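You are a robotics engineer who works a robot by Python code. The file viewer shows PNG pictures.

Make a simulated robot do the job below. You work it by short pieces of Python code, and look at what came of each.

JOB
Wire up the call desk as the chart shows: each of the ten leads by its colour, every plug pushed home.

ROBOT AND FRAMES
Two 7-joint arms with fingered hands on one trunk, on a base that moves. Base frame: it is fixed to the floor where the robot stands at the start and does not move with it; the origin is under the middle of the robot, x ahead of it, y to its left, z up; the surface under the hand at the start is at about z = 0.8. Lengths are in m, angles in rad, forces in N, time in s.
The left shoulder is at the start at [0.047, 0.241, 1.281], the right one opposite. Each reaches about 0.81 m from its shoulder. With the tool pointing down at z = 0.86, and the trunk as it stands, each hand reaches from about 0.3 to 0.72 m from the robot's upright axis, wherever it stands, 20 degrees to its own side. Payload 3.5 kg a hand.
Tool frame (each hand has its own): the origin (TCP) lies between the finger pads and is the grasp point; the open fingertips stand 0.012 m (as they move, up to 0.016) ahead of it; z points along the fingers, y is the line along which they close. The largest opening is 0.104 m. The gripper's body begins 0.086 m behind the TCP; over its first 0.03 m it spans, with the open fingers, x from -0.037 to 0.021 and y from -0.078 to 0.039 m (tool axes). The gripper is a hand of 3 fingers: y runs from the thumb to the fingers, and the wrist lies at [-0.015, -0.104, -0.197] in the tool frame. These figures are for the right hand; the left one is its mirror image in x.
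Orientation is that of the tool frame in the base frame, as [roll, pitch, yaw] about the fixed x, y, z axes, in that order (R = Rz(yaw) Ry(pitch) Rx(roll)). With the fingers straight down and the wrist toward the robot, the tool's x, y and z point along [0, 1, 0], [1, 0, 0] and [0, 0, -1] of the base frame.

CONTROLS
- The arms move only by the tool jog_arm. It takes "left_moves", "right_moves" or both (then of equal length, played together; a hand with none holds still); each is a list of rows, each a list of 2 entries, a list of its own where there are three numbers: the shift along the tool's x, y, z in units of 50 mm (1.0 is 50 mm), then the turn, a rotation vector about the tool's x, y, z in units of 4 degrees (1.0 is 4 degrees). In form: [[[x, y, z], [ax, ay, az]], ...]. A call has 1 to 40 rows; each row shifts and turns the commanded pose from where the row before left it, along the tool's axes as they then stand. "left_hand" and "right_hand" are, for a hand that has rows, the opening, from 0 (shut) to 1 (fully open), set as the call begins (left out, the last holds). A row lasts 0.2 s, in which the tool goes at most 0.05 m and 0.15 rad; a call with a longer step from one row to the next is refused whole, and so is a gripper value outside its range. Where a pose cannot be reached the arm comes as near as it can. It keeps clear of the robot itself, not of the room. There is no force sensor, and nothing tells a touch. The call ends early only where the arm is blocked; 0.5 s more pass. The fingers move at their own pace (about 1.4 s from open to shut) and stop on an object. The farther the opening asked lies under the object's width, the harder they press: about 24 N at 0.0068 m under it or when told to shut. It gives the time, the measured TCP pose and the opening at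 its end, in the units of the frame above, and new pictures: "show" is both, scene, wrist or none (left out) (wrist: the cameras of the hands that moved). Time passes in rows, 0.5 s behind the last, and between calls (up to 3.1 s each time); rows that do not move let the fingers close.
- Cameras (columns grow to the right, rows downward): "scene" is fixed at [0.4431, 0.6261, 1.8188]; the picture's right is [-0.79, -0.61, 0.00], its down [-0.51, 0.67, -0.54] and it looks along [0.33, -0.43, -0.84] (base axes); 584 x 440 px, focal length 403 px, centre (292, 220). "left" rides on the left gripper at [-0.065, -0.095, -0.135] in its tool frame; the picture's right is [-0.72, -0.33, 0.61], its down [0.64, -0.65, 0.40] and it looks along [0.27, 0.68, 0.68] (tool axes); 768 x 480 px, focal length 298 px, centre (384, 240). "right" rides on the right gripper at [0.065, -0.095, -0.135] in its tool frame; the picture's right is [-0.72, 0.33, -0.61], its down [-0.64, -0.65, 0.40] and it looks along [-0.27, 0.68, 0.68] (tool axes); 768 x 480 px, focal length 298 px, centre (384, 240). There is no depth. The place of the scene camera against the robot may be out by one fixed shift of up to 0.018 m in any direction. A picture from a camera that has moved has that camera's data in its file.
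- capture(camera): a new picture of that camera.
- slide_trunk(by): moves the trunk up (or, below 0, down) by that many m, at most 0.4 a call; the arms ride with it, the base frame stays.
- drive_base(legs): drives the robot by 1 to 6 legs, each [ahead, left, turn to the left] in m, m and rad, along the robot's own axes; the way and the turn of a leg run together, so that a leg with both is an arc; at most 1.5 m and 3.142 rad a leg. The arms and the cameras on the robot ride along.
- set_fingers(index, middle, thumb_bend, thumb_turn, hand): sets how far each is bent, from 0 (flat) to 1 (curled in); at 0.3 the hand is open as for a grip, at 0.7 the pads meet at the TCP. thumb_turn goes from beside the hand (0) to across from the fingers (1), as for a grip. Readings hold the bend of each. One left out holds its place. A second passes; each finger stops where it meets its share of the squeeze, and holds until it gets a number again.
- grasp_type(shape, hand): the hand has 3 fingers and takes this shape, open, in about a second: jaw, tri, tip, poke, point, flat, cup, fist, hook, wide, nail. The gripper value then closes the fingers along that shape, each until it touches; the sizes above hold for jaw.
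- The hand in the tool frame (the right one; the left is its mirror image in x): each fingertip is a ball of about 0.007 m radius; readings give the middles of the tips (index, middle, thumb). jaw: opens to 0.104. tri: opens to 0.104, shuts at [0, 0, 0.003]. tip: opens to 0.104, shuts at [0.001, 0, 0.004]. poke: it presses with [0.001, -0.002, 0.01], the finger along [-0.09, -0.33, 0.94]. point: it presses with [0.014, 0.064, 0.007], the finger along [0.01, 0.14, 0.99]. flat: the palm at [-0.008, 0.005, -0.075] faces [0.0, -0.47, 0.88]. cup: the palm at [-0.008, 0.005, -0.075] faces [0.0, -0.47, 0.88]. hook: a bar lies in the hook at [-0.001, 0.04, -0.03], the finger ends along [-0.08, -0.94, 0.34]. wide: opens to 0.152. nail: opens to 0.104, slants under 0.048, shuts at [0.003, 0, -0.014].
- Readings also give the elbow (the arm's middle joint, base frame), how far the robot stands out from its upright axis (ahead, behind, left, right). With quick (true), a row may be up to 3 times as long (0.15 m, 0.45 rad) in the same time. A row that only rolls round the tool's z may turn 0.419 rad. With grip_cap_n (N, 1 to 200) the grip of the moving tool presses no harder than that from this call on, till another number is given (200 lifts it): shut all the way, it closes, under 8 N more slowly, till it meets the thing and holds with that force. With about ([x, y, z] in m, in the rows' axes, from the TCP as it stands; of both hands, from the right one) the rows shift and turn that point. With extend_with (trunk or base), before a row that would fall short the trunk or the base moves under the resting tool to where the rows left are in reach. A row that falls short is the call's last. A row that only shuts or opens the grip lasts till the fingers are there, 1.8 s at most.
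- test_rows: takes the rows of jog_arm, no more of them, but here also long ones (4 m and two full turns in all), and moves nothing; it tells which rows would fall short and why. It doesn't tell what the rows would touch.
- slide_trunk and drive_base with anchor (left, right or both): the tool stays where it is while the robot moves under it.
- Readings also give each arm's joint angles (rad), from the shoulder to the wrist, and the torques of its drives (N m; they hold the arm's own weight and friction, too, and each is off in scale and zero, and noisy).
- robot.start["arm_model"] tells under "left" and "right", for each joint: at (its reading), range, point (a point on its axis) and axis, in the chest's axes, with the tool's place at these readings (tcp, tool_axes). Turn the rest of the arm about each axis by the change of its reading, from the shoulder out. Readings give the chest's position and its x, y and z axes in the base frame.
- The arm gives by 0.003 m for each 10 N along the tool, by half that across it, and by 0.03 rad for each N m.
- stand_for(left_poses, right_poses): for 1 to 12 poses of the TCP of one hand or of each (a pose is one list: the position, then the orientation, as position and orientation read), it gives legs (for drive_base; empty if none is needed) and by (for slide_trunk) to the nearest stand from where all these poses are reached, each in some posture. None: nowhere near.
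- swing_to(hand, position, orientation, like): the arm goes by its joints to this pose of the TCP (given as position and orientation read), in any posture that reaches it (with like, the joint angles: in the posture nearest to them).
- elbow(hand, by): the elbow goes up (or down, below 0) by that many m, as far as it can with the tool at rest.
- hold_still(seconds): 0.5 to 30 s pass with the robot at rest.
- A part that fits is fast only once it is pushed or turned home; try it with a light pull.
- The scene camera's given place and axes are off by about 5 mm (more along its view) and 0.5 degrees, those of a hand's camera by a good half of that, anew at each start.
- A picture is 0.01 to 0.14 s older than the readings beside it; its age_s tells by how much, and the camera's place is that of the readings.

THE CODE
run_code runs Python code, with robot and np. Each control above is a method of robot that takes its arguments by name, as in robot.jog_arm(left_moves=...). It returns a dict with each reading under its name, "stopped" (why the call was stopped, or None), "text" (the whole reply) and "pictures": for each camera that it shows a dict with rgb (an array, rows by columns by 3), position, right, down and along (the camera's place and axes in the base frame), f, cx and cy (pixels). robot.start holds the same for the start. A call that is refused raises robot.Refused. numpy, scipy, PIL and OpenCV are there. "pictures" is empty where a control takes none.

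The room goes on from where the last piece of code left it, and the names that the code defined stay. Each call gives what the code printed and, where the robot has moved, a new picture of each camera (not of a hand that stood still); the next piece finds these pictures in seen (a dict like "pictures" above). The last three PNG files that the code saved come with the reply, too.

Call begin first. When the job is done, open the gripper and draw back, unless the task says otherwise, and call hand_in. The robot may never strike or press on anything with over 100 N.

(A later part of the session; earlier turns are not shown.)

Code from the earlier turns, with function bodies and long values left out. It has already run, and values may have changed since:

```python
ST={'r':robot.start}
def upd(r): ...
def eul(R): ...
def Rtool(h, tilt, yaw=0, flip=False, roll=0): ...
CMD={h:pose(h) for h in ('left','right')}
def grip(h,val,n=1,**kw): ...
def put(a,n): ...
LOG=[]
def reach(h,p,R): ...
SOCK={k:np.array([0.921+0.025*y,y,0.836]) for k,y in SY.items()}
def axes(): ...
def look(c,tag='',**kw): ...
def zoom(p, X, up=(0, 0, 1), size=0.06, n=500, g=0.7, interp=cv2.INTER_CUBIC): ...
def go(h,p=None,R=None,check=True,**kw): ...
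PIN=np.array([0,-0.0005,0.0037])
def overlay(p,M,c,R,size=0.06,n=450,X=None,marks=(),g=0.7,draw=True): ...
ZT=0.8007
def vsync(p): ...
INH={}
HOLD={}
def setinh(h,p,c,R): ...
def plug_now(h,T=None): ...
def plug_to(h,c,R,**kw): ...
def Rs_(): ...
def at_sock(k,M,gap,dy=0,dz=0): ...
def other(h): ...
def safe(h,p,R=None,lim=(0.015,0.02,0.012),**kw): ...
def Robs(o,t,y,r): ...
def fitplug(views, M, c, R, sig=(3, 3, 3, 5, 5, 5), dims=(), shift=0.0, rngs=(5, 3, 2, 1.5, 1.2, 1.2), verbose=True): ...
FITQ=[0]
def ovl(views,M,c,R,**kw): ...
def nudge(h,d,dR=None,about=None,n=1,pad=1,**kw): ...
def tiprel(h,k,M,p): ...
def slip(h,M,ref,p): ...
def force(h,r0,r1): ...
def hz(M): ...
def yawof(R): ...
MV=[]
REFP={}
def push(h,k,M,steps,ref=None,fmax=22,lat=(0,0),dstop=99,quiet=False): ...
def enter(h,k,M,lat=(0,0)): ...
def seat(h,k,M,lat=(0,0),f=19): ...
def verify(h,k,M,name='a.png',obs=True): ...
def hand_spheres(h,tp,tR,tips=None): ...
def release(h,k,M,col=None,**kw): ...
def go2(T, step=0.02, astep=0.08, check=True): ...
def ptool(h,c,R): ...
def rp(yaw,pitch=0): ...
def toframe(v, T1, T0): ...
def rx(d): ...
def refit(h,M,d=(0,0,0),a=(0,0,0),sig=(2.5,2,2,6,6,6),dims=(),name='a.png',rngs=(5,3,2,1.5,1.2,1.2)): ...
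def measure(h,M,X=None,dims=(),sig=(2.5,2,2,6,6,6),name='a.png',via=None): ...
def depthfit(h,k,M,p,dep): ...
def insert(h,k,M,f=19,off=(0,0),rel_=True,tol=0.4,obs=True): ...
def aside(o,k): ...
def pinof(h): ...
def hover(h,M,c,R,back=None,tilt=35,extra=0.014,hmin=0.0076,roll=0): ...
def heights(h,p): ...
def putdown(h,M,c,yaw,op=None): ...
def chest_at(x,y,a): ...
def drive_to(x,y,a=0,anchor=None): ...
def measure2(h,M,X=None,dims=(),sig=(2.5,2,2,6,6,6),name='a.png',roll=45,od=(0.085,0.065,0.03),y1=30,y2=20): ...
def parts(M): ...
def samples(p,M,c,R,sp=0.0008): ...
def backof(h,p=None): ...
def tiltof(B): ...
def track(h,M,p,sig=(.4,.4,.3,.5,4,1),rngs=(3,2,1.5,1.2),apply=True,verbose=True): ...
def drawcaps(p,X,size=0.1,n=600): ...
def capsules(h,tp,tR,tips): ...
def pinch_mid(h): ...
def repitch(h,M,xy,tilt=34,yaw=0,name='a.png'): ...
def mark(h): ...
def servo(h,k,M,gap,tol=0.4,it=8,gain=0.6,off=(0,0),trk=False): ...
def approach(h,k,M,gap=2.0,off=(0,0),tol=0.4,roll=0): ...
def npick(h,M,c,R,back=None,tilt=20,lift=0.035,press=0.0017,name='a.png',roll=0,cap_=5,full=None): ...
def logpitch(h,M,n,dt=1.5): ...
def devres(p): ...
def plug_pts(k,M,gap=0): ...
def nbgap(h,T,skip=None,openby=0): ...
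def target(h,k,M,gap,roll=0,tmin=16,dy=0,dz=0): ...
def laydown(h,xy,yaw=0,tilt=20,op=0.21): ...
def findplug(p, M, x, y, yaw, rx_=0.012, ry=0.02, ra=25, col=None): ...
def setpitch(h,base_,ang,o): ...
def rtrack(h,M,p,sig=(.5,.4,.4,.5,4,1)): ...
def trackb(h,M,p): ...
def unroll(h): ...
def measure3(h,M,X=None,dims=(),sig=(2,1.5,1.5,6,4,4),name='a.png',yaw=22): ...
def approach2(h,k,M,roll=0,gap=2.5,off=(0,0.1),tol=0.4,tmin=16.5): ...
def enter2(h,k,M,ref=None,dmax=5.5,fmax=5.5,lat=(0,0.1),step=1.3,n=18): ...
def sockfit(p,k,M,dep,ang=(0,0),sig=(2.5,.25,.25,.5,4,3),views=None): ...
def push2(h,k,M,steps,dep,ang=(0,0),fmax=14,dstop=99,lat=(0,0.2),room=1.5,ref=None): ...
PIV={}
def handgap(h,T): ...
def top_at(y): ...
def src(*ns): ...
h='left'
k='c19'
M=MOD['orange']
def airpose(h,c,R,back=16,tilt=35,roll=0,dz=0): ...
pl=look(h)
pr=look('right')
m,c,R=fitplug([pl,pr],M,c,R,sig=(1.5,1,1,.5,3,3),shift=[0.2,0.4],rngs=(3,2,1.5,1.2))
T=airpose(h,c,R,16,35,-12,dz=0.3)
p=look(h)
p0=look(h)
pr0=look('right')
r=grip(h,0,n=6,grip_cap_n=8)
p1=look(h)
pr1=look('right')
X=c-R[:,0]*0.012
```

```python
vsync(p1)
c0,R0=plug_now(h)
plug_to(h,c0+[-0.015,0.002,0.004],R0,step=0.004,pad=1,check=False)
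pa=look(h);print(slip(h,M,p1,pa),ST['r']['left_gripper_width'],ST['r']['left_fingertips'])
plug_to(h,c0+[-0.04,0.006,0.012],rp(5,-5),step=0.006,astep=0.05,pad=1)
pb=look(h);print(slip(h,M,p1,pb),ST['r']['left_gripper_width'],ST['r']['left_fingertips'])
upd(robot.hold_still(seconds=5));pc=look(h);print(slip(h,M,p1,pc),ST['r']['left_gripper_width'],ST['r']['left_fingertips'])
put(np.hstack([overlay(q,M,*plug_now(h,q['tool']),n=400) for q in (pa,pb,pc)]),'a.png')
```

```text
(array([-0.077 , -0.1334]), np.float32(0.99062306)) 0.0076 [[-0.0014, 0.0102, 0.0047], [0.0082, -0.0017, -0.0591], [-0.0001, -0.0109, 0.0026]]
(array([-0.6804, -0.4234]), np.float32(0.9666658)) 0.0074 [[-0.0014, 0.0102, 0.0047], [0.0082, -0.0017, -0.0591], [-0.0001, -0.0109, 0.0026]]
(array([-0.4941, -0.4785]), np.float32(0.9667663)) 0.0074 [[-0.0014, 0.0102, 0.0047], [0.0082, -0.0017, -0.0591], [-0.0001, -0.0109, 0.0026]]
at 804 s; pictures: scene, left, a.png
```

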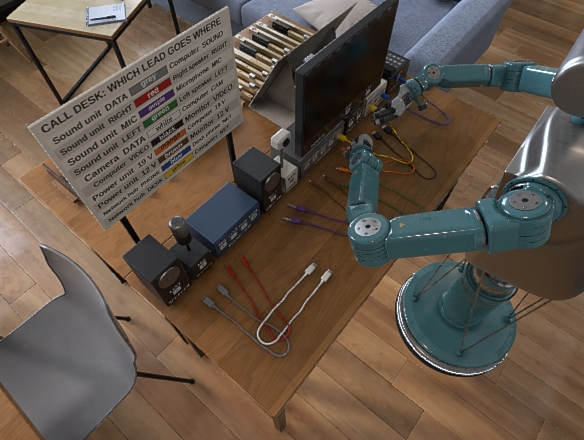

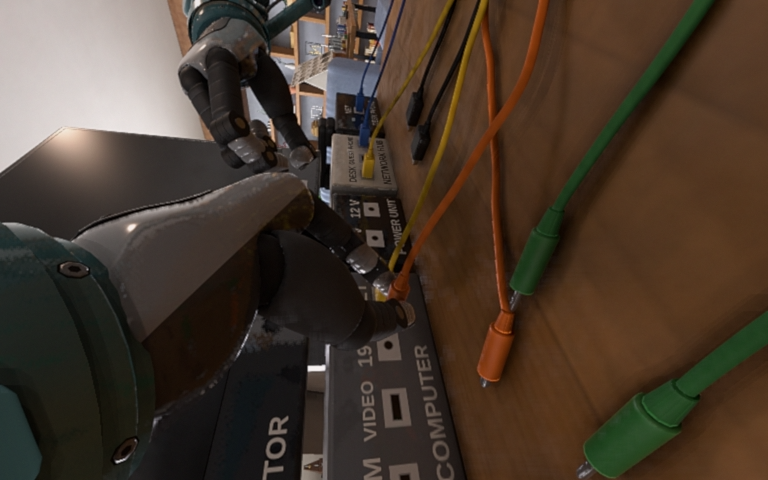

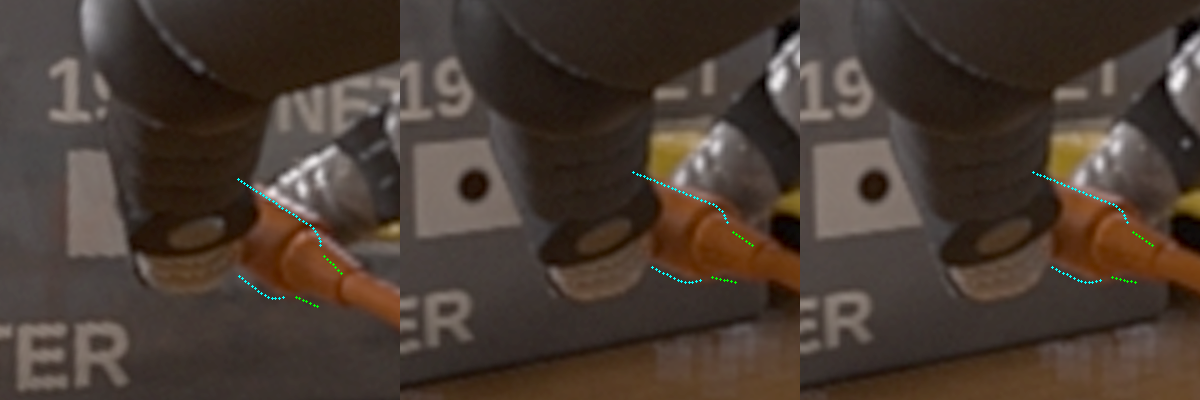

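```python
o='right'
safe(o,[0.80,-0.40,0.94],Robs(o,45,-15,-10),lim=(0.012,0.018,0.005))
upd(robot.grasp_type(shape='tip',hand=o));grip(o,0.2,n=4,grip_cap_n=200)
print(ST['r']['left_gripper_width'])
unroll(h)
c0,R0=plug_now(h);plug_to(h,c0+[-0.02,0,0.012],R0,step=0.008)
m,c,R=measure(h,M,X=[0.76,-0.245,0.865])
print(ST['r']['left_gripper_width'],ST['r']['left_fingertips'],tiltof(INH[h][1]),backof(h))
```

```text
0.0074
nk [23, 25, 21]
fit c [ 0.7588 -0.2456  0.8639] rpy [ 0.   0.7 -8.5] n 474 q 0.62 sd [0.3 0.3 0.3 0.  0.4 0.2] {} sh [0.  0.2 0.4]
in hand (roll,pitch,yaw vs tilt 35): [0.  0.8 1.5] [10.8 -0.7 12.4]
0.0074 [[-0.0018, 0.0093, 0.0039], [0.0082, -0.0017, -0.0591], [0.0006, -0.0117, 0.0029]] 35.76533284821804 14.514211490965728
at 819 s; pictures: scene, right, left, a.png
```

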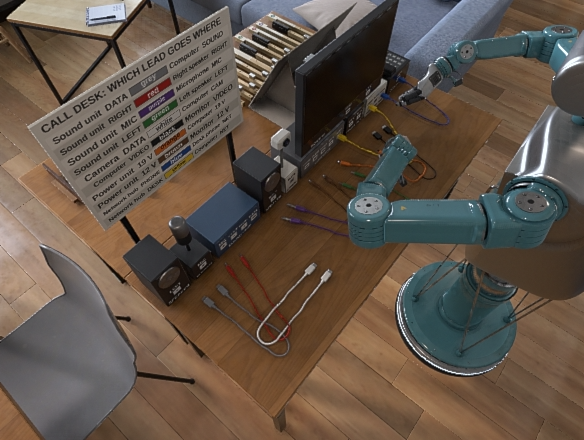

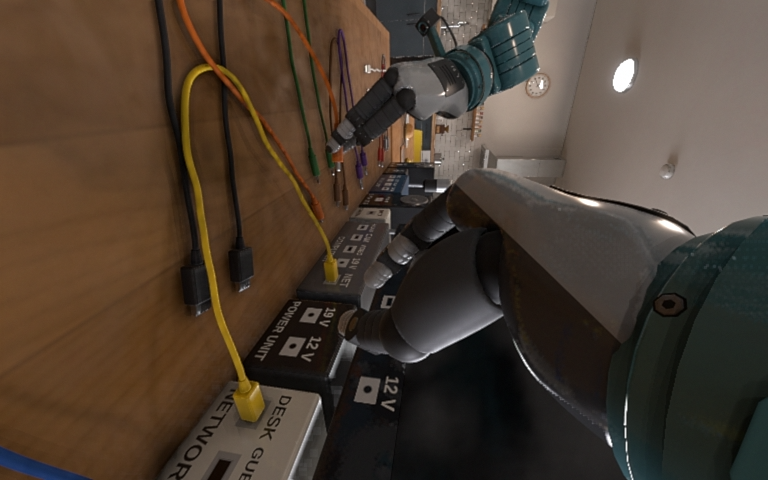

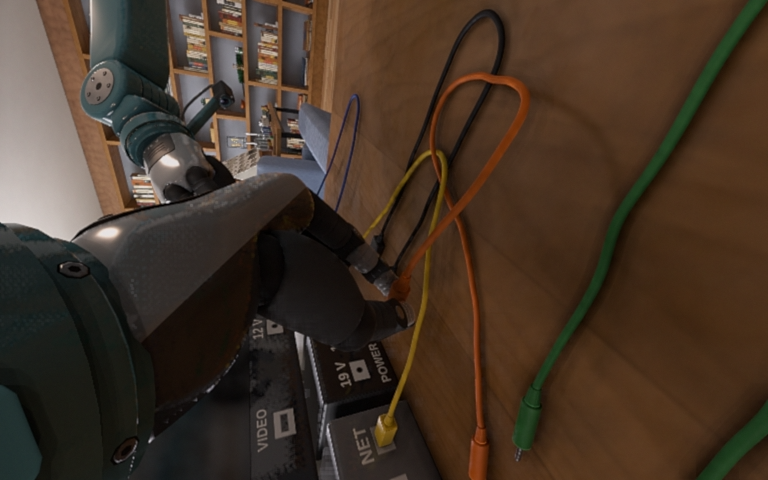

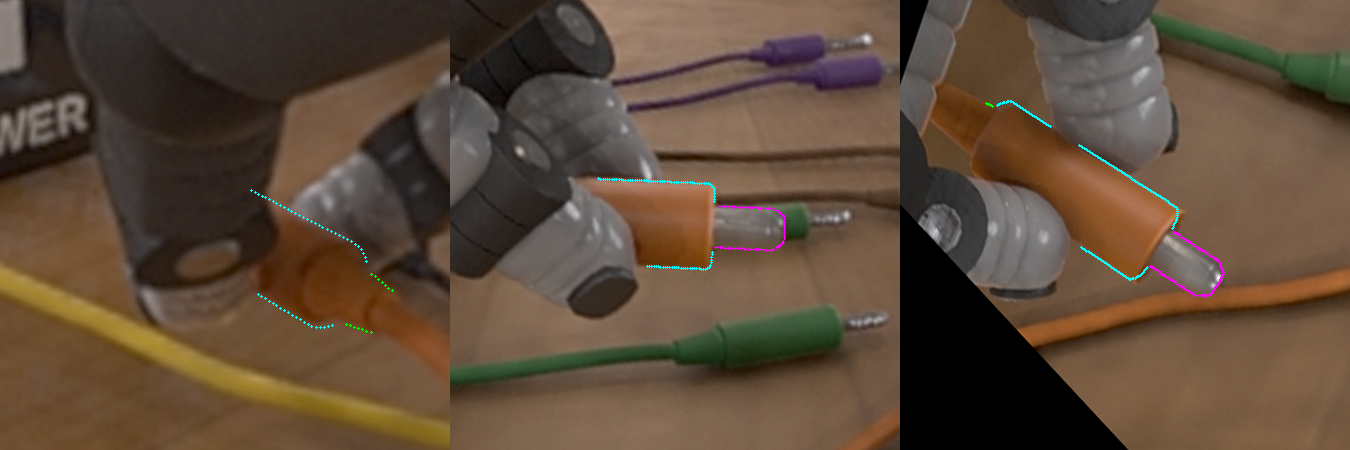

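```python
for rl in (0,-10,-20):
    print(rl,nbgap(h,ptool(h,at_sock(k,M,-M['l']),Rs_()@rx(rl)),openby=0.004))
p,sl=approach(h,k,M,roll=-15,off=(0,0.1))
print(ST['r']['left_gripper_width'],ST['r']['left_fingertips'])
```

```text
0 {'cNET': 9.6}
-10 {'cNET': 12.6}
-20 {'cNET': 15.8}
elbow left [1.667, 0.646, -1.997, 1.609, -0.41, 0.054, 1.164]
hand gap at home 6.4 31.6 tilt 35.8
slip since measuring [-1.21  0.94] 0.69
q [1.609, 0.593, -1.932, 1.463, -0.405, 0.134, 1.138]
  servo [-2.17  0.31 -0.87] [0.  0.2] 30 sd 0.08 
  servo [-2.49  0.27 -0.95] [0.  0.2] 29 sd 0.08 
  servo [-0.75  0.42  0.6 ] [0.  0.3] 33 sd 0.07 
  servo [-1.06  0.13  0.64] [0.  0.2] 34 sd 0.07 
  servo [-1.82 -0.44 -0.49] [0.1 0.2] 30 sd 0.08 
  servo [-1.85 -0.59 -0.49] [0.1 0.2] 29 sd 0.08 
  servo [-1.    0.01  0.61] [0.  0.2] 34 sd 0.07 
  servo [-1.04  0.1   0.54] [-0.   0.2] 34 sd 0.07 
  servo [-1.8  -0.5  -0.64] [-0.   0.2] 29 sd 0.08 
0.0061 [[-0.0011, 0.01, 0.0037], [0.0082, -0.0017, -0.0591], [0.0002, -0.011, 0.0035]]
at 831 s; pictures: scene, left
```

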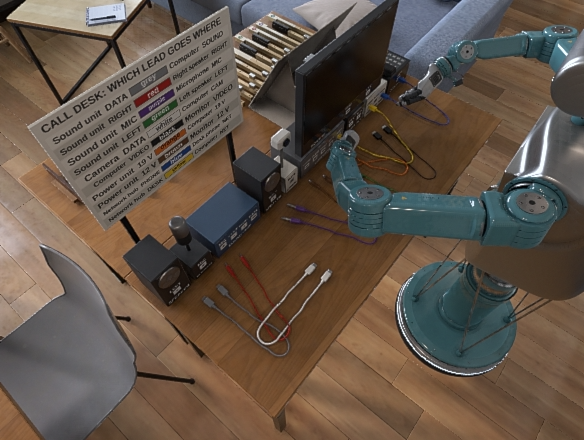

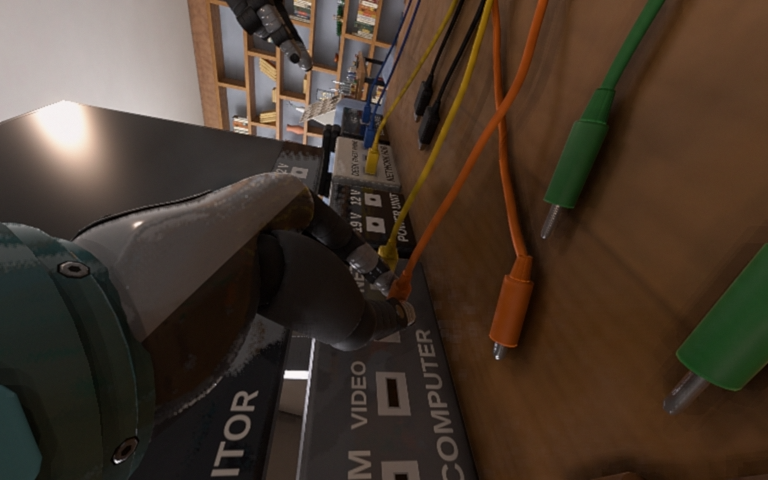

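```python
L=[q for q in LOG[-16:] if q['cam']=='left']
for q in L: print(q['id'],q['r']['clock'],q['r']['left_gripper_width'],q['r']['left_fingertips'][0],q['r']['left_fingertips'][2],np.round(slip(h,M,MV[0],q)[0],2))
pr=look('right');pr['other']=p['tool']
put(np.hstack([overlay(q,M,*plug_now(h,q['tool']),n=450,size=0.05) for q in (MV[0],p)]+[overlay(pr,M,*plug_now(h,p['tool']),n=450,size=0.05)]),'a.png')
```

```text
404 799.3 0.0074 [-0.0014, 0.0102, 0.0047] [-0.0001, -0.0109, 0.0026] [0.25 1.32]
405 804.5 0.0074 [-0.0014, 0.0102, 0.0047] [-0.0001, -0.0109, 0.0026] [0.25 1.32]
406 811.9 0.0074 [-0.0018, 0.0093, 0.0039] [0.0001, -0.0116, 0.0026] [0. 0.]
409 823.6 0.0067 [-0.0018, 0.0093, 0.0039] [0.0003, -0.0108, 0.002] [-0.25 -0.09]
410 825.1 0.0049 [-0.0011, 0.01, 0.0037] [-0.0017, -0.0112, 0.0026] [-1.21  0.94]
411 826.0 0.0049 [-0.0011, 0.01, 0.0037] [0.0002, -0.011, 0.0035] [ 0.12 -0.19]
412 826.7 0.0049 [-0.0011, 0.01, 0.0037] [0.0002, -0.011, 0.0035] [ 0.67 -0.34]
413 827.2 0.0057 [-0.0011, 0.01, 0.0037] [0.0002, -0.011, 0.0035] [-0.19  0.05]
414 827.9 0.0061 [-0.0011, 0.01, 0.0037] [0.0002, -0.011, 0.0035] [-0.62  0.01]
415 828.4 0.0061 [-0.0011, 0.01, 0.0037] [0.0002, -0.011, 0.0035] [-0.19  0.05]
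416 828.9 0.0061 [-0.0011, 0.01, 0.0037] [0.0002, -0.011, 0.0035] [0. 0.]
417 829.4 0.0061 [-0.0011, 0.01, 0.0037] [0.0002, -0.011, 0.0035] [0. 0.]
418 830.2 0.0061 [-0.0011, 0.01, 0.0037] [0.0002, -0.011, 0.0035] [-0.19  0.05]
419 830.7 0.0061 [-0.0011, 0.01, 0.0037] [0.0002, -0.011, 0.0035] [-0.19  0.05]
at 831 s; pictures: a.png
```

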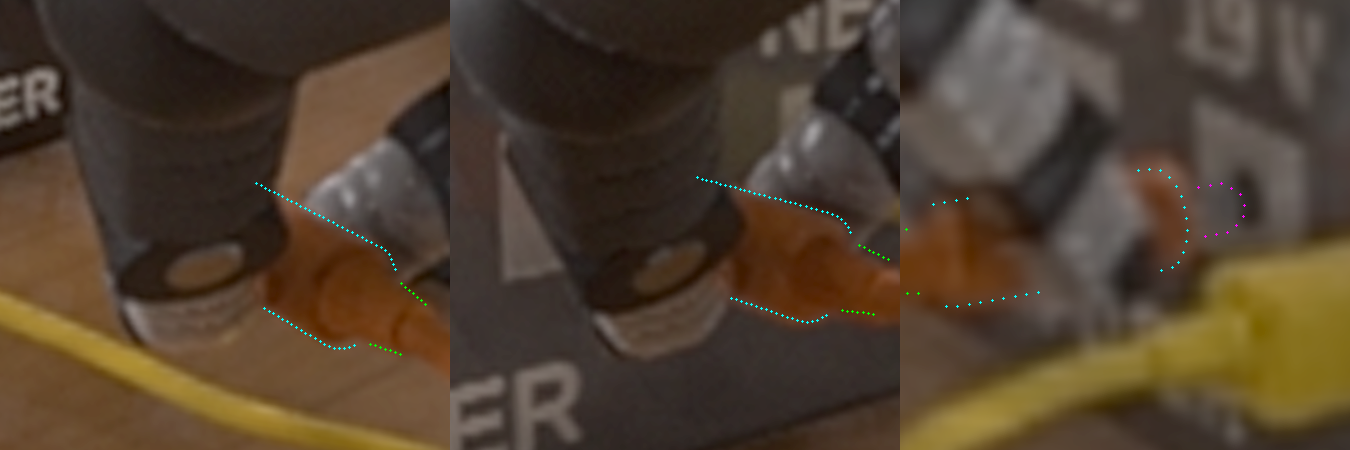

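```python
safe(o,[0.838,-0.305,0.905],Robs(o,50,-25,-20),lim=(0.012,0.018,0.006),pad=1)
def two(h,k,M,name='a.png',sig=(1,1,1,.5,3,2),apply=True,n=500):
    o=other(h);p=look(h);po=look(o);po['other']=p['tool'];p['other']=po['tool']
    c,R=plug_now(h,p['tool']);m,c,R=fitplug([p,po],M,c,R,sig=sig,shift=[0,0.3],rngs=(4,3,2,1.5,1.2),verbose=False)
    d=Rs_().T@(c+R[:,0]*M['l']*1e-3-SOCK[k])*1e3
    print('two: tip',np.round(d,2),np.round(np.degrees(eul(Rs_().T@R))[1:],1),'q %.2f'%FITQ[0],'was',np.round(tiprel(h,k,M,p)[0],2),'w',ST['r'][h+'_gripper_width'])
    if apply and FITQ[0]>0.4:setinh(h,p,c,R)
    if name:put(ovl([p,po],M,c,R,n=n,size=0.05,marks=[SOCK[k]]),name)
    return p,po
p,po=two(h,k,M,apply=False)
```

```text
two: tip [-1.45 -0.86 -0.26] [-0.7 -0.6] q 0.60 was [-1.48 -0.36 -0.01] w 0.0061
at 832 s; pictures: scene, right, a.png
```

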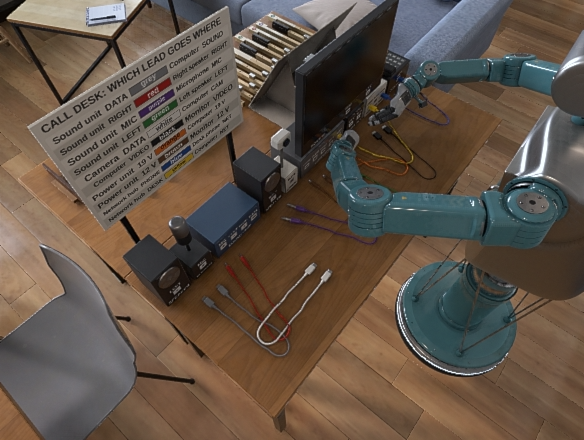

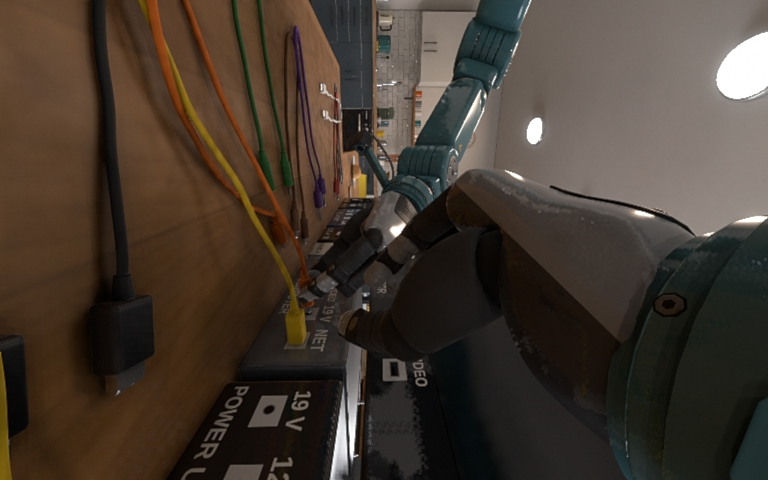

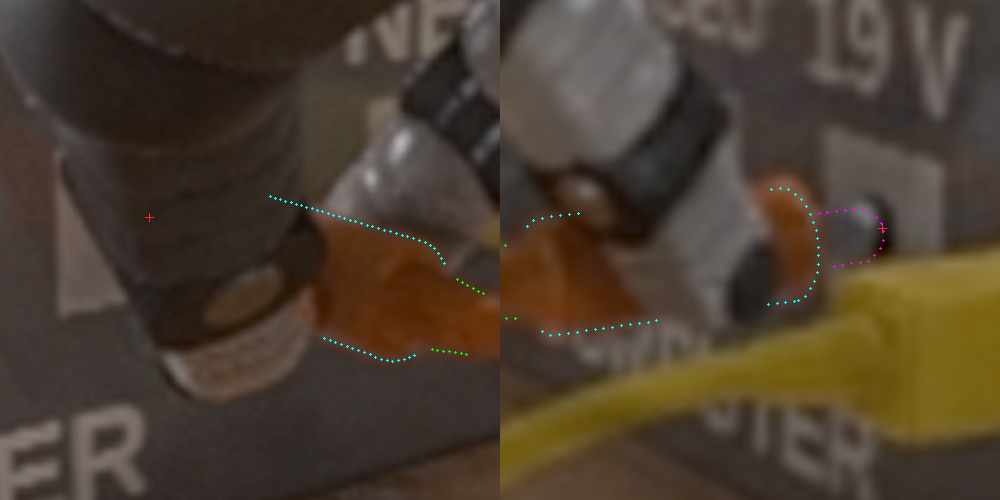

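```python
REFP[h]=p
p,dep,F,sl=push(h,k,M,[1.3]*7,fmax=5.0,dstop=5.5,lat=(0.3,-0.2))
print(ST['r']['left_gripper_width'])
p,po=two(h,k,M,apply=False)
```

```text
cmd -0.5 tool [-0.7  0.4 -0.2] slip [0. 0.] 0.98 depth -0.7 F [ 0.1 -0.3  0.1] nk 29 rms 0.10
cmd 0.8 tool [ 0.3 -0.1 -0.4] slip [0. 0.] 0.97 depth 0.3 F [ 1.6 -0.4 -0.5] nk 30 rms 0.12
cmd 2.1 tool [ 1.2 -0.2 -0.3] slip [-0.3 -0.1] 0.97 depth 0.9 F [ 1.9  0.1 -0. ] nk 29 rms 0.10
cmd 3.4 tool [ 2.2  0.9 -0.3] slip [ 0.3 -0.2] 0.86 depth 2.5 F [ 4.3 -0.6 -0.6] nk 33 rms 0.12
cmd 4.7 tool [ 3.2  0.8 -0.3] slip [-0.1 -0.3] 0.89 depth 3.0 F [ 6.  -1.2 -1.4] nk 35 rms 0.14
0.0062
two: tip [ 2.31  0.32 -0.74] [-0.5 -1.1] q 0.59 was [ 3.18  0.76 -0.32] w 0.0062
at 836 s; pictures: scene, left, a.png
```

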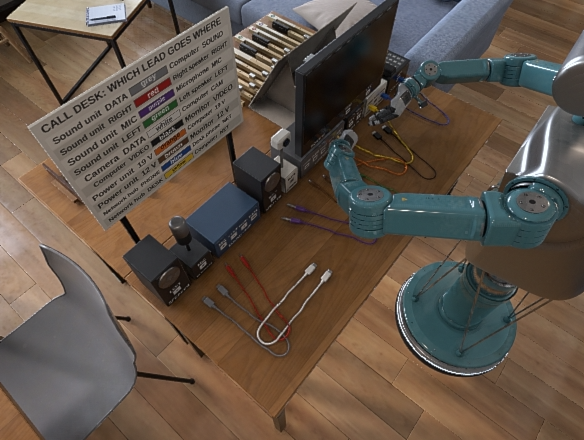

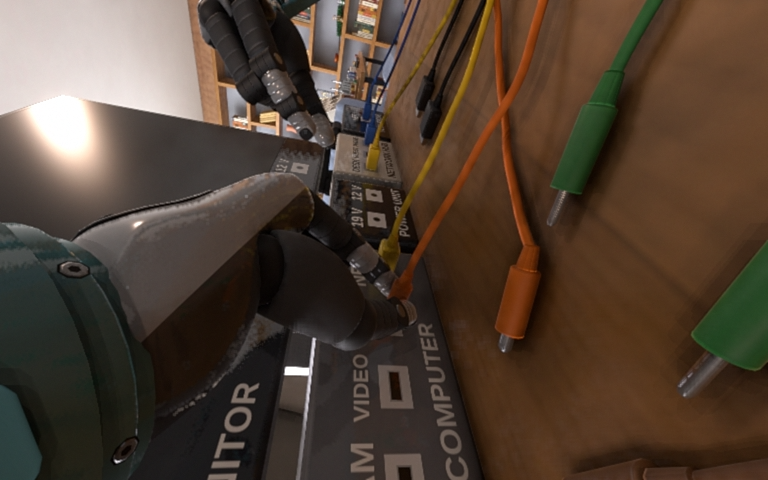

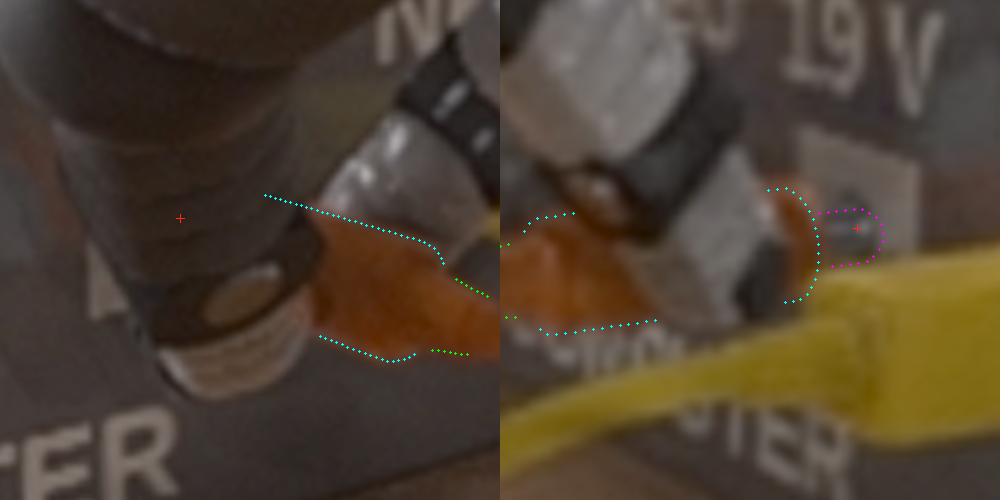

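```python
r=grip(h,0,n=2,grip_cap_n=14);print(r['left_gripper_width'],r['left_fingertips'])
p,dep,F,sl=push(h,k,M,[1.3]*4,fmax=11,dstop=7,lat=(0.3,-0.1))
print(ST['r']['left_gripper_width'])
p,po=two(h,k,M,apply=False,sig=(2,1,1,.5,3,2))
```

```text
0.0051 [[-0.001, 0.0097, 0.0037], [0.0081, -0.0017, -0.0586], [-0.0011, -0.0106, 0.0027]]
cmd 6.0 tool [ 3.4 -0.3 -0.9] slip [-0.6  0. ] 0.92 depth 2.8 F [ 8.1 -1.8 -1.4] nk 32 rms 0.10
cmd 7.3 tool [ 3.8  0.1 -0.3] slip [-0.4  0.4] 0.88 depth 3.4 F [ 7.4 -0.8 -0.8] nk 34 rms 0.15
cmd 8.6 tool [ 4.7 -0.  -0. ] slip [-0.8  0.5] 0.88 depth 3.9 F [ 8.8 -0.5 -0.5] nk 33 rms 0.12
cmd 9.9 tool [8.3 2.5 0.4] slip [-3.9 -3.1] 0.83 depth 4.4 F [ 5.5 -2.9 -1.8] nk 38 rms 0.10
0.0065
two: tip [4.92 1.93 0.6 ] [-5.5 -1.8] q 0.51 was [8.32 2.53 0.37] w 0.0065
at 838 s; pictures: scene, left, a.png
```

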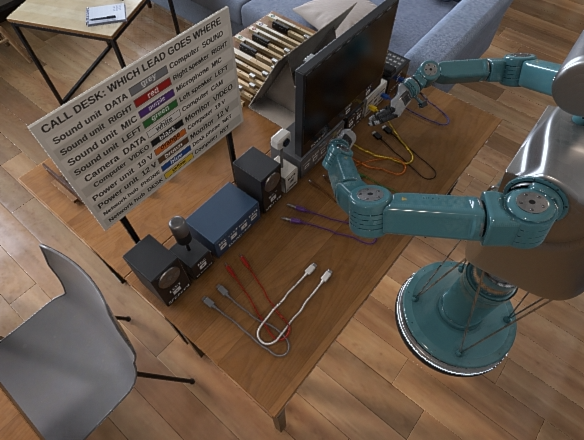

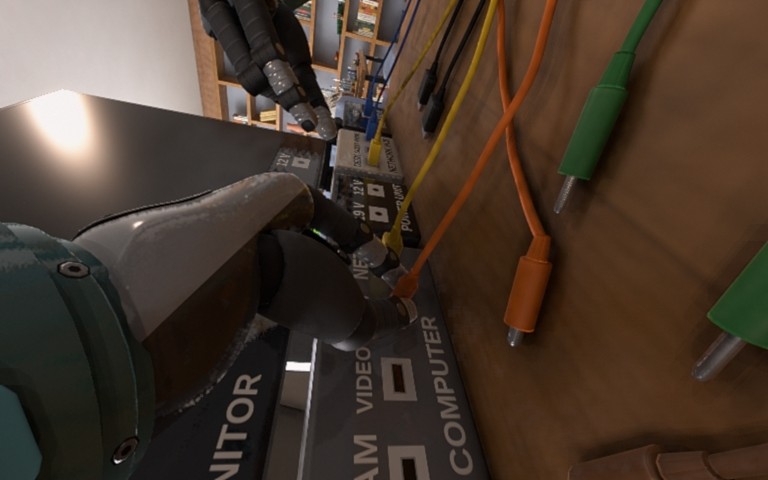

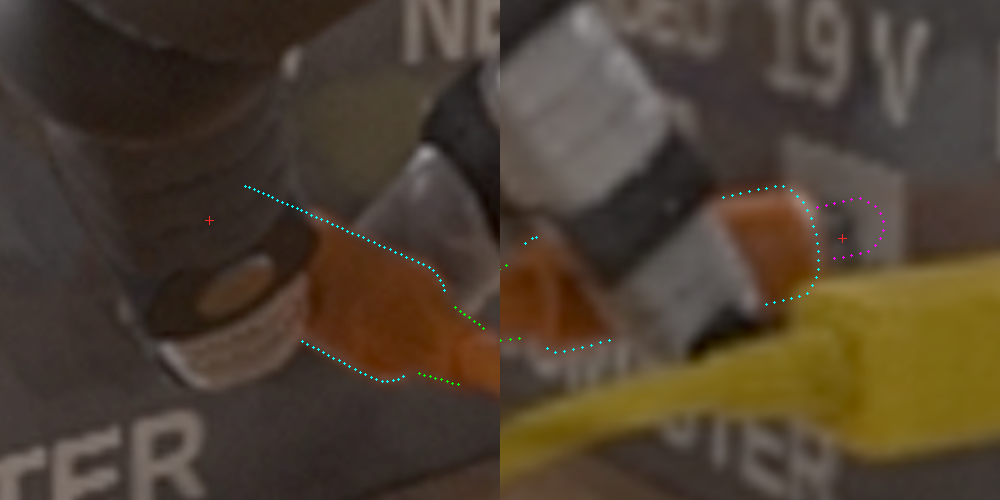

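```python
print(ST['r']['left_fingertips'],[ (kk,ST['r'][kk]) for kk in ST['r'] if 'left' in kk and ('bend' in kk or 'finger' in kk)])
ex,ey,ez=axes()
nudge(h,(-ex*1.5-ey*1.5)*1e-3)
r=grip(h,0.2,n=4,grip_cap_n=200);HOLD.pop(h,None);print(r['left_fingertips'])
p=look(h);vsync(p)
go(h,CMD[h][0]+[-0.018,0.003,0.022],step=0.008,check=False,pad=1)
p=look(h);po=look(o);po['other']=p['tool'];p['other']=po['tool']
dp,an,q,c,R=sockfit(p,k,M,4.5,(-3,0),views=[p,po]);print(dp,an,q)
put(ovl([p,po],M,c,R,n=500,size=0.05,marks=[SOCK[k]]),'a.png')
```

```text
[[-0.009, 0.0087, 0.004], [0.0081, -0.0017, -0.0586], [-0.0022, -0.0114, 0.0027]] [('left_bend', [0.68, 1.0, 0.67, 1.0]), ('left_fingertips', [[-0.009, 0.0087, 0.004], [0.0081, -0.0017, -0.0586], [-0.0022, -0.0114, 0.0027]])]
[[-0.0002, 0.0166, 0.0042], [0.0089, -0.0036, -0.047], [-0.0002, -0.0182, 0.0034]]
3.9604110641179857 [-4.1217 -2.7424] 0.6343443018404676
at 842 s; pictures: scene, left, a.png
```

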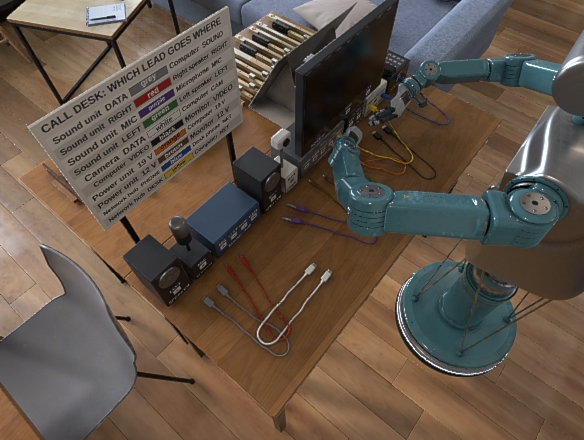

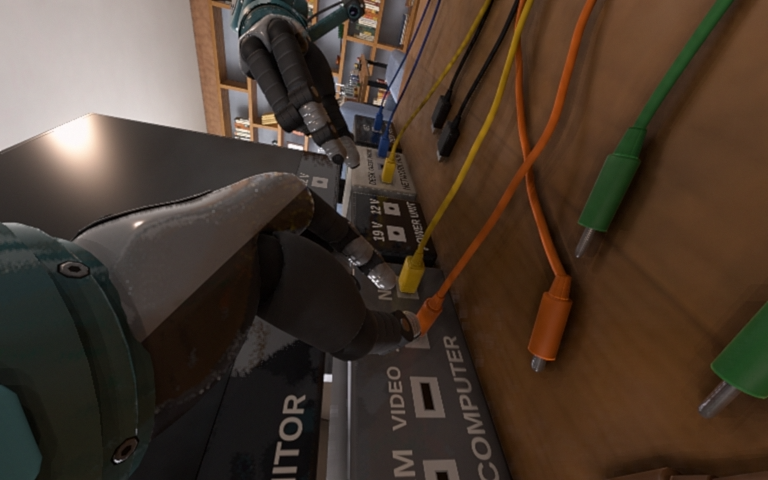

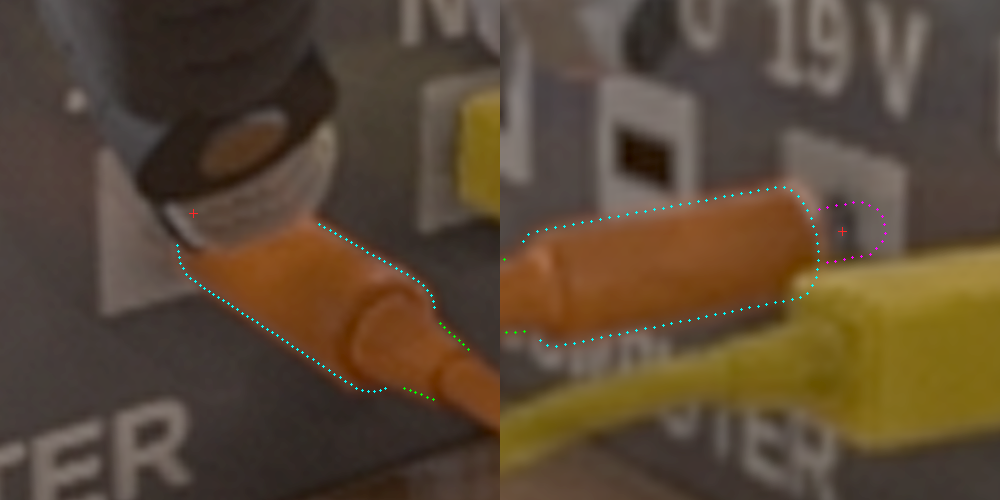

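```python
vsync(p)
safe(h,[0.835,-0.185,0.895],Rtool(h,55,roll=-10),lim=(0.004,0.02,0.008))
for shp in ('tri','jaw'):
    upd(robot.grasp_type(shape=shp,hand=h))
    for v in (0.25,0.11,0.05,0):
        r=grip(h,v,n=7 if v==0.25 else 3);print(shp,v,r['left_gripper_width'],r['left_fingertips'])
    if shp=='tri':pt=look(h);pto=look(o)
pj=look(h);pjo=look(o)
X=CMD[h][0]
put(np.vstack([np.hstack([zoom(q,X,size=0.08,n=450)['rgb'] for q in (pt,pto)]),np.hstack([zoom(q,X,size=0.08,n=450)['rgb'] for q in (pj,pjo)])]),'a.png')
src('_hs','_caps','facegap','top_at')
```

```text
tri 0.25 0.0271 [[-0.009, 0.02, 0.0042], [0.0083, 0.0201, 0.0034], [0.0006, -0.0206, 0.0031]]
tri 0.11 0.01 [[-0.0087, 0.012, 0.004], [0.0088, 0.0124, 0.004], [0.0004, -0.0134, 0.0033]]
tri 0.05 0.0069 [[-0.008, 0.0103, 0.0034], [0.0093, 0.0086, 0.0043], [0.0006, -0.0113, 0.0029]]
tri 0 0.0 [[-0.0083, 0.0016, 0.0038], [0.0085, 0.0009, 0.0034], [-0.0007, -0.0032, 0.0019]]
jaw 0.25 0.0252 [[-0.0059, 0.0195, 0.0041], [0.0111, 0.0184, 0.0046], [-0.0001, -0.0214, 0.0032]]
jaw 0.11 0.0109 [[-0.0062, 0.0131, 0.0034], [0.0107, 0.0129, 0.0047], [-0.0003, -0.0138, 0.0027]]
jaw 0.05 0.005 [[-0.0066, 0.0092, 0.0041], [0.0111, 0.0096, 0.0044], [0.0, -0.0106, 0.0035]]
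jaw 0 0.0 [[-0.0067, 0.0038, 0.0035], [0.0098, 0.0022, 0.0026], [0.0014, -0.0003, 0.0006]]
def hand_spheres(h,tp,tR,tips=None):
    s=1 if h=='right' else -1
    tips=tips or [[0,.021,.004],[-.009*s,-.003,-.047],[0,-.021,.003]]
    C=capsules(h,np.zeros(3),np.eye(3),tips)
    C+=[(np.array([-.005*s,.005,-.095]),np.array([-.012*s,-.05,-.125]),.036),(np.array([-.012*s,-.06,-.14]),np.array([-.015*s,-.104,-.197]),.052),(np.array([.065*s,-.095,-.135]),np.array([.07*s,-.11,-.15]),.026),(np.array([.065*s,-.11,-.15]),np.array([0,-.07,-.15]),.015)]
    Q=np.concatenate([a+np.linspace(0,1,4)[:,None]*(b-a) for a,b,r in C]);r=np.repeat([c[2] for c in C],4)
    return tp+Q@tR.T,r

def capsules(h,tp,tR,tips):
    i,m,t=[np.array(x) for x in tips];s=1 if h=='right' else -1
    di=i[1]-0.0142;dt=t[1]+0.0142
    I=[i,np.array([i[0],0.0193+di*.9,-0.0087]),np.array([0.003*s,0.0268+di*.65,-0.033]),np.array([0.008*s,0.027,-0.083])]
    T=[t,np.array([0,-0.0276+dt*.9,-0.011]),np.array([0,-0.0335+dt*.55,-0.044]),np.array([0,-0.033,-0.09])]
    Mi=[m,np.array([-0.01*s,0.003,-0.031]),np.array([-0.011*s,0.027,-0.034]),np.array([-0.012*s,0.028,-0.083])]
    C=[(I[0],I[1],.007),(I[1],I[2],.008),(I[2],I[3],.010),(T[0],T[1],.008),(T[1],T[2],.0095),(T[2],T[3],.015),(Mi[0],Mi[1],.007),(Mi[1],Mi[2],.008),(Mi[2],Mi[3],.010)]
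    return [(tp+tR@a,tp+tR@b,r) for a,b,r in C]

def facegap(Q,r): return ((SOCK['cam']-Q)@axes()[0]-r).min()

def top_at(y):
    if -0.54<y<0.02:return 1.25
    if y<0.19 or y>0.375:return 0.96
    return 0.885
at 859 s; pictures: scene, left, a.png
```

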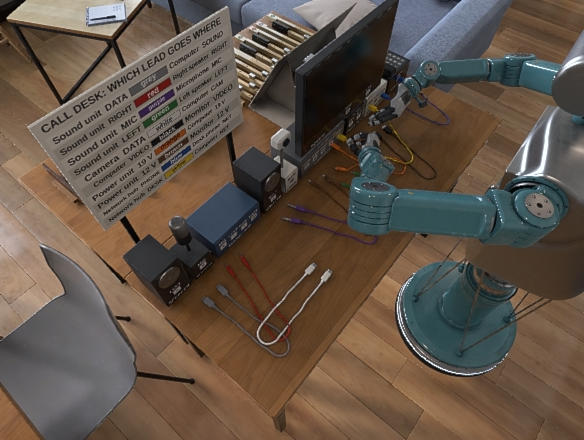

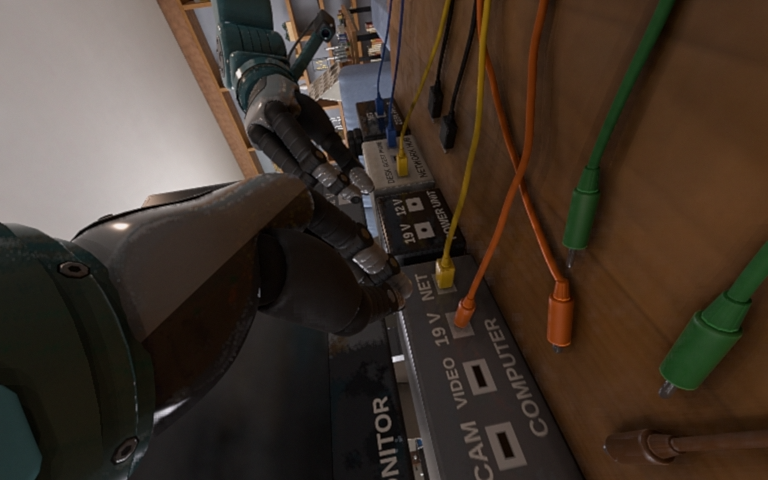

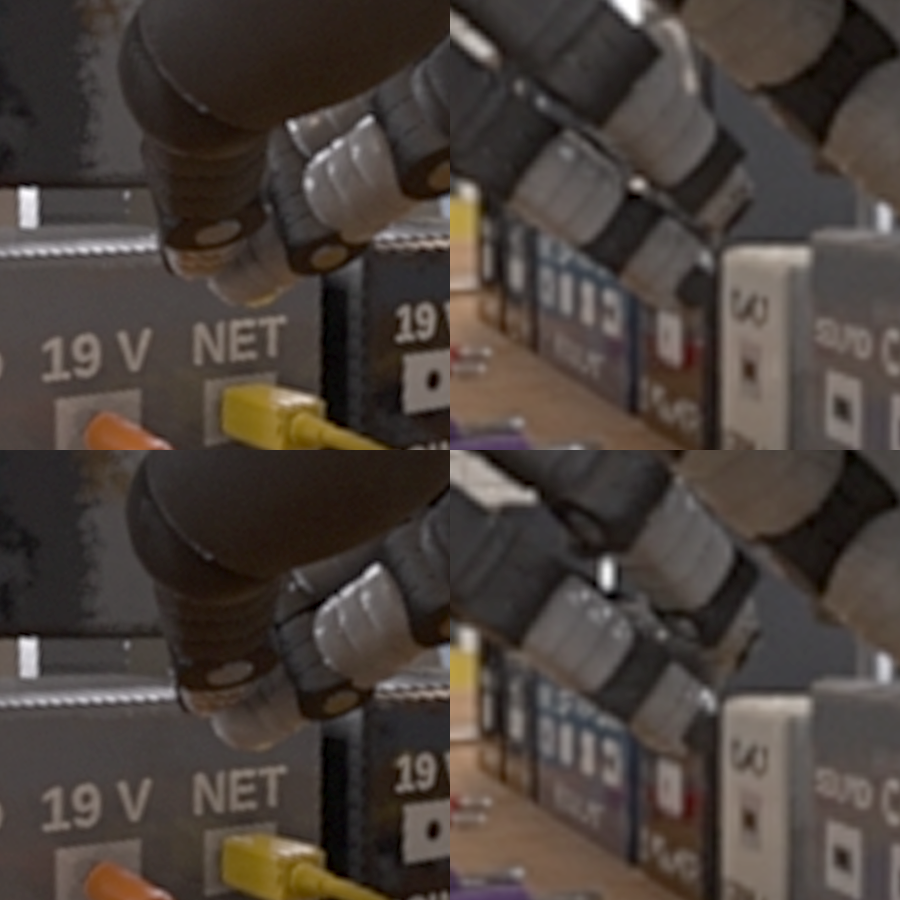

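```python
upd(robot.grasp_type(shape='tip',hand=h));grip(h,0.19,n=6,grip_cap_n=200)
def sock2(h,k,M,dep,ang,name='a.png',useo=True):
    o=other(h);p=look(h);V=[p]
    if useo:
        po=look(o);po['other']=p['tool'];p['other']=po['tool']
        if po['nk']>=8:V.append(po)
    dp,an,q,c,R=sockfit(p,k,M,dep,ang,views=V)
    if name:put(ovl(V,M,c,R,n=450,size=0.06,marks=[SOCK[k]]),name)
    return p,dp,an,q,c,R
p,dp,an,q,c,R=sock2(h,k,M,4,(-4,-2.7));print(dp,an,q)
def backpose(h,k,M,c,R,back,tilt,roll):
    Rg=Rs_()@Rtool(h,tilt,roll=roll);return c-R[:,0]*back*1e-3-Rg@pinof(h),Rg
for t_,r_ in((55,0),(62,0),(62,6),(68,10)):
    T=backpose(h,k,M,c,R,22,t_,r_);Q,rr=hand_spheres(h,*T,tips=ST['r'][h+'_fingertips']);T2=(T[0]+ex*0.006,T[1])
    print(t_,r_,nbgap(h,T2),'desk %.1f'%(((Q[:,2]-rr).min()-ZT)*1e3),reach(h,*T)[0])
```

```text
4.543649626054933 [-4.0632 -2.7449] 0.6248814582325339
55 0 {'cNET': 8.3} desk 29.7 True
62 0 {'cNET': 8.4} desk 19.2 True
62 6 {'cNET': 5.8} desk 28.7 True
68 10 {'cNET': 4.4} desk 19.7 True
at 863 s; pictures: scene, left, a.png
```

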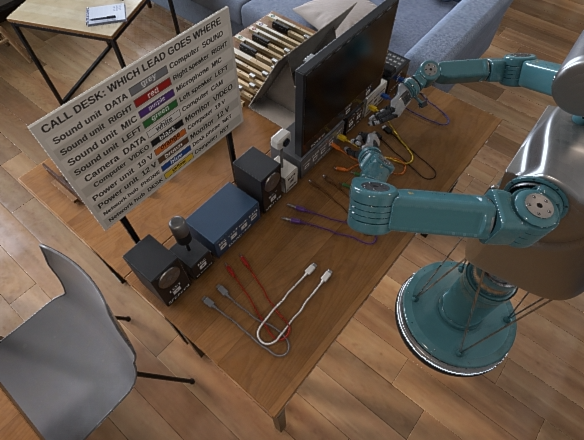

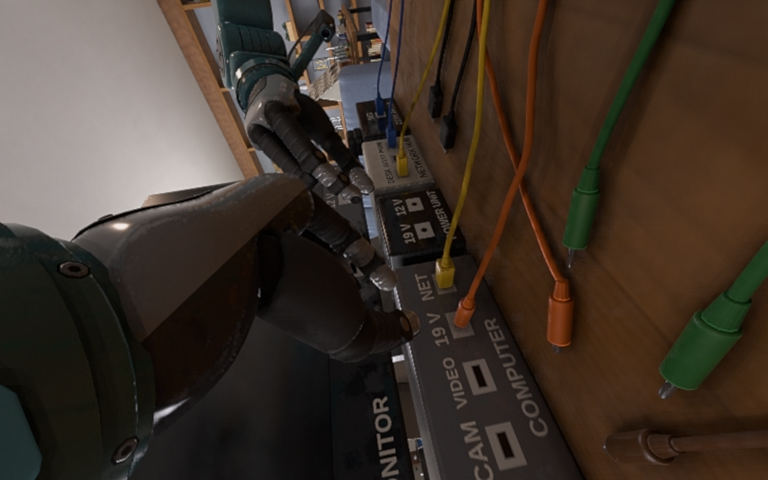

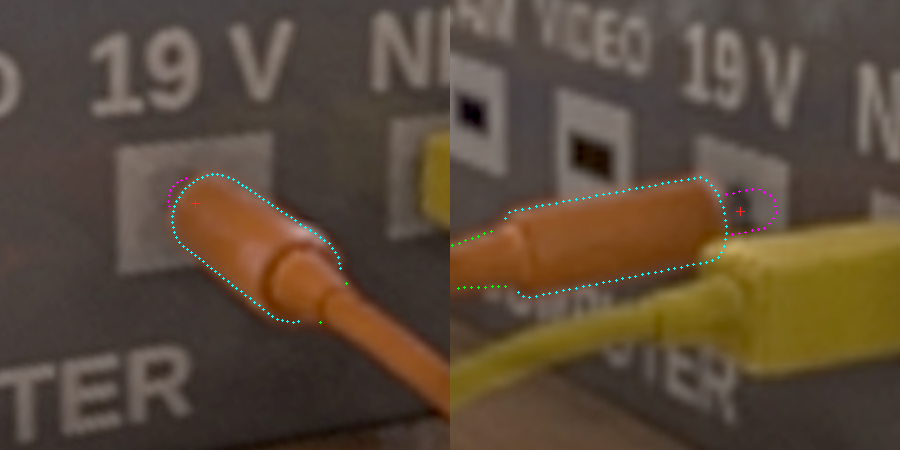

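```python
def settle(h,T,tol=0.5,it=4):
    # bring the tool to T by sight
    for i in range(it):
        p=look(h);e=(T[0]-p['tool'][0])
        if p['nk']<6 or np.abs(e).max()<tol*1e-3:break
        nudge(h,e*0.7)
    return p,e*1e3
def regrip(h,k,M,c,R,back=22,tilt=62,roll=2,cap_=200):
    T=backpose(h,k,M,c,R,back,tilt,roll);up=np.array([-0.012,0,0.02])
    safe(h,T[0]+up,T[1],lim=(0.002,0.008,0.006),grip=(M['W']+8)/104,pad=1);p=look(h)
    if p['nk']>=8:vsync(p)
    go(h,T[0]+up*0.15,T[1],step=0.006,pad=1);p=look(h)
    if p['nk']>=8:vsync(p)
    go(h,*T,step=0.003,pad=1);p,e=settle(h,T);print('err',np.round(e,1),p['nk'])
    r=grip(h,0,n=5,grip_cap_n=cap_);print('w',r[h+'_gripper_width'],r[h+'_fingertips'][0],r[h+'_fingertips'][2])
    PIV[h]=pinof(h);REFP[h]=p;return p
def shove(h,k,M,steps,dep,ang=(0,0),fmax=16,lat=(0,0.1),useo=True,dstop=99):
    ref=REFP[h];ex,ey,ez=axes();p=look(h)
    def pin(p): return Rs_().T@(p['tool'][0]+p['tool'][1]@PIV[h]-SOCK[k])*1e3
    d=pin(p)
    for s in steps:
        er=np.clip((np.array(lat)-d[1:])*0.6,-1.0,1.0)
        nudge(h,(ex*s+ey*er[0]+ez*er[1])*1e-3,n=max(1,int(abs(s)/1.5)))
        p,dp,an,q,c,R=sock2(h,k,M,dep,ang,name=None,useo=useo);d=pin(p);F=Rs_().T@force(h,ref['r'],p['r'])[0];t=p['r'][h+'_fingertips']
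        if q>0.35:dep,ang=dp,an
        print('pinch',np.round(d,1),'depth %.1f'%dp,np.round(an,1),'q %.2f'%q,'F',np.round(F,1),'w',p['r'][h+'_gripper_width'],'x',t[0][0],t[2][0])
        if s>0 and (F[0]>fmax or dep>dstop or abs(t[0][0])>0.0065 or p['r'][h+'_gripper_width']<0.003):break
    sock2(h,k,M,dep,ang,useo=useo);return dep,ang,F
p=regrip(h,k,M,c,R)
dep,ang,F=shove(h,k,M,[0,0.5]+[1.5]*4,4.3,(-4,-2.7))
```

```text
err [-0.3  0.5  0.5] 24
w 0.0028 [-0.0018, 0.0084, 0.0047] [0.0002, -0.0106, 0.0029]
pinch [-27.    1.1  -0.4] depth 4.6 [-3.2 -4.1] q 0.51 F [-0.1  0.7  0.4] w 0.0025 x -0.0018 0.0009
pinch [-26.8   0.3  -0.5] depth 4.9 [-3.7 -3.5] q 0.56 F [ 1.1 -0.4  0.4] w 0.0027 x -0.0018 0.0009
at 871 s; pictures: scene, left, a.png
```

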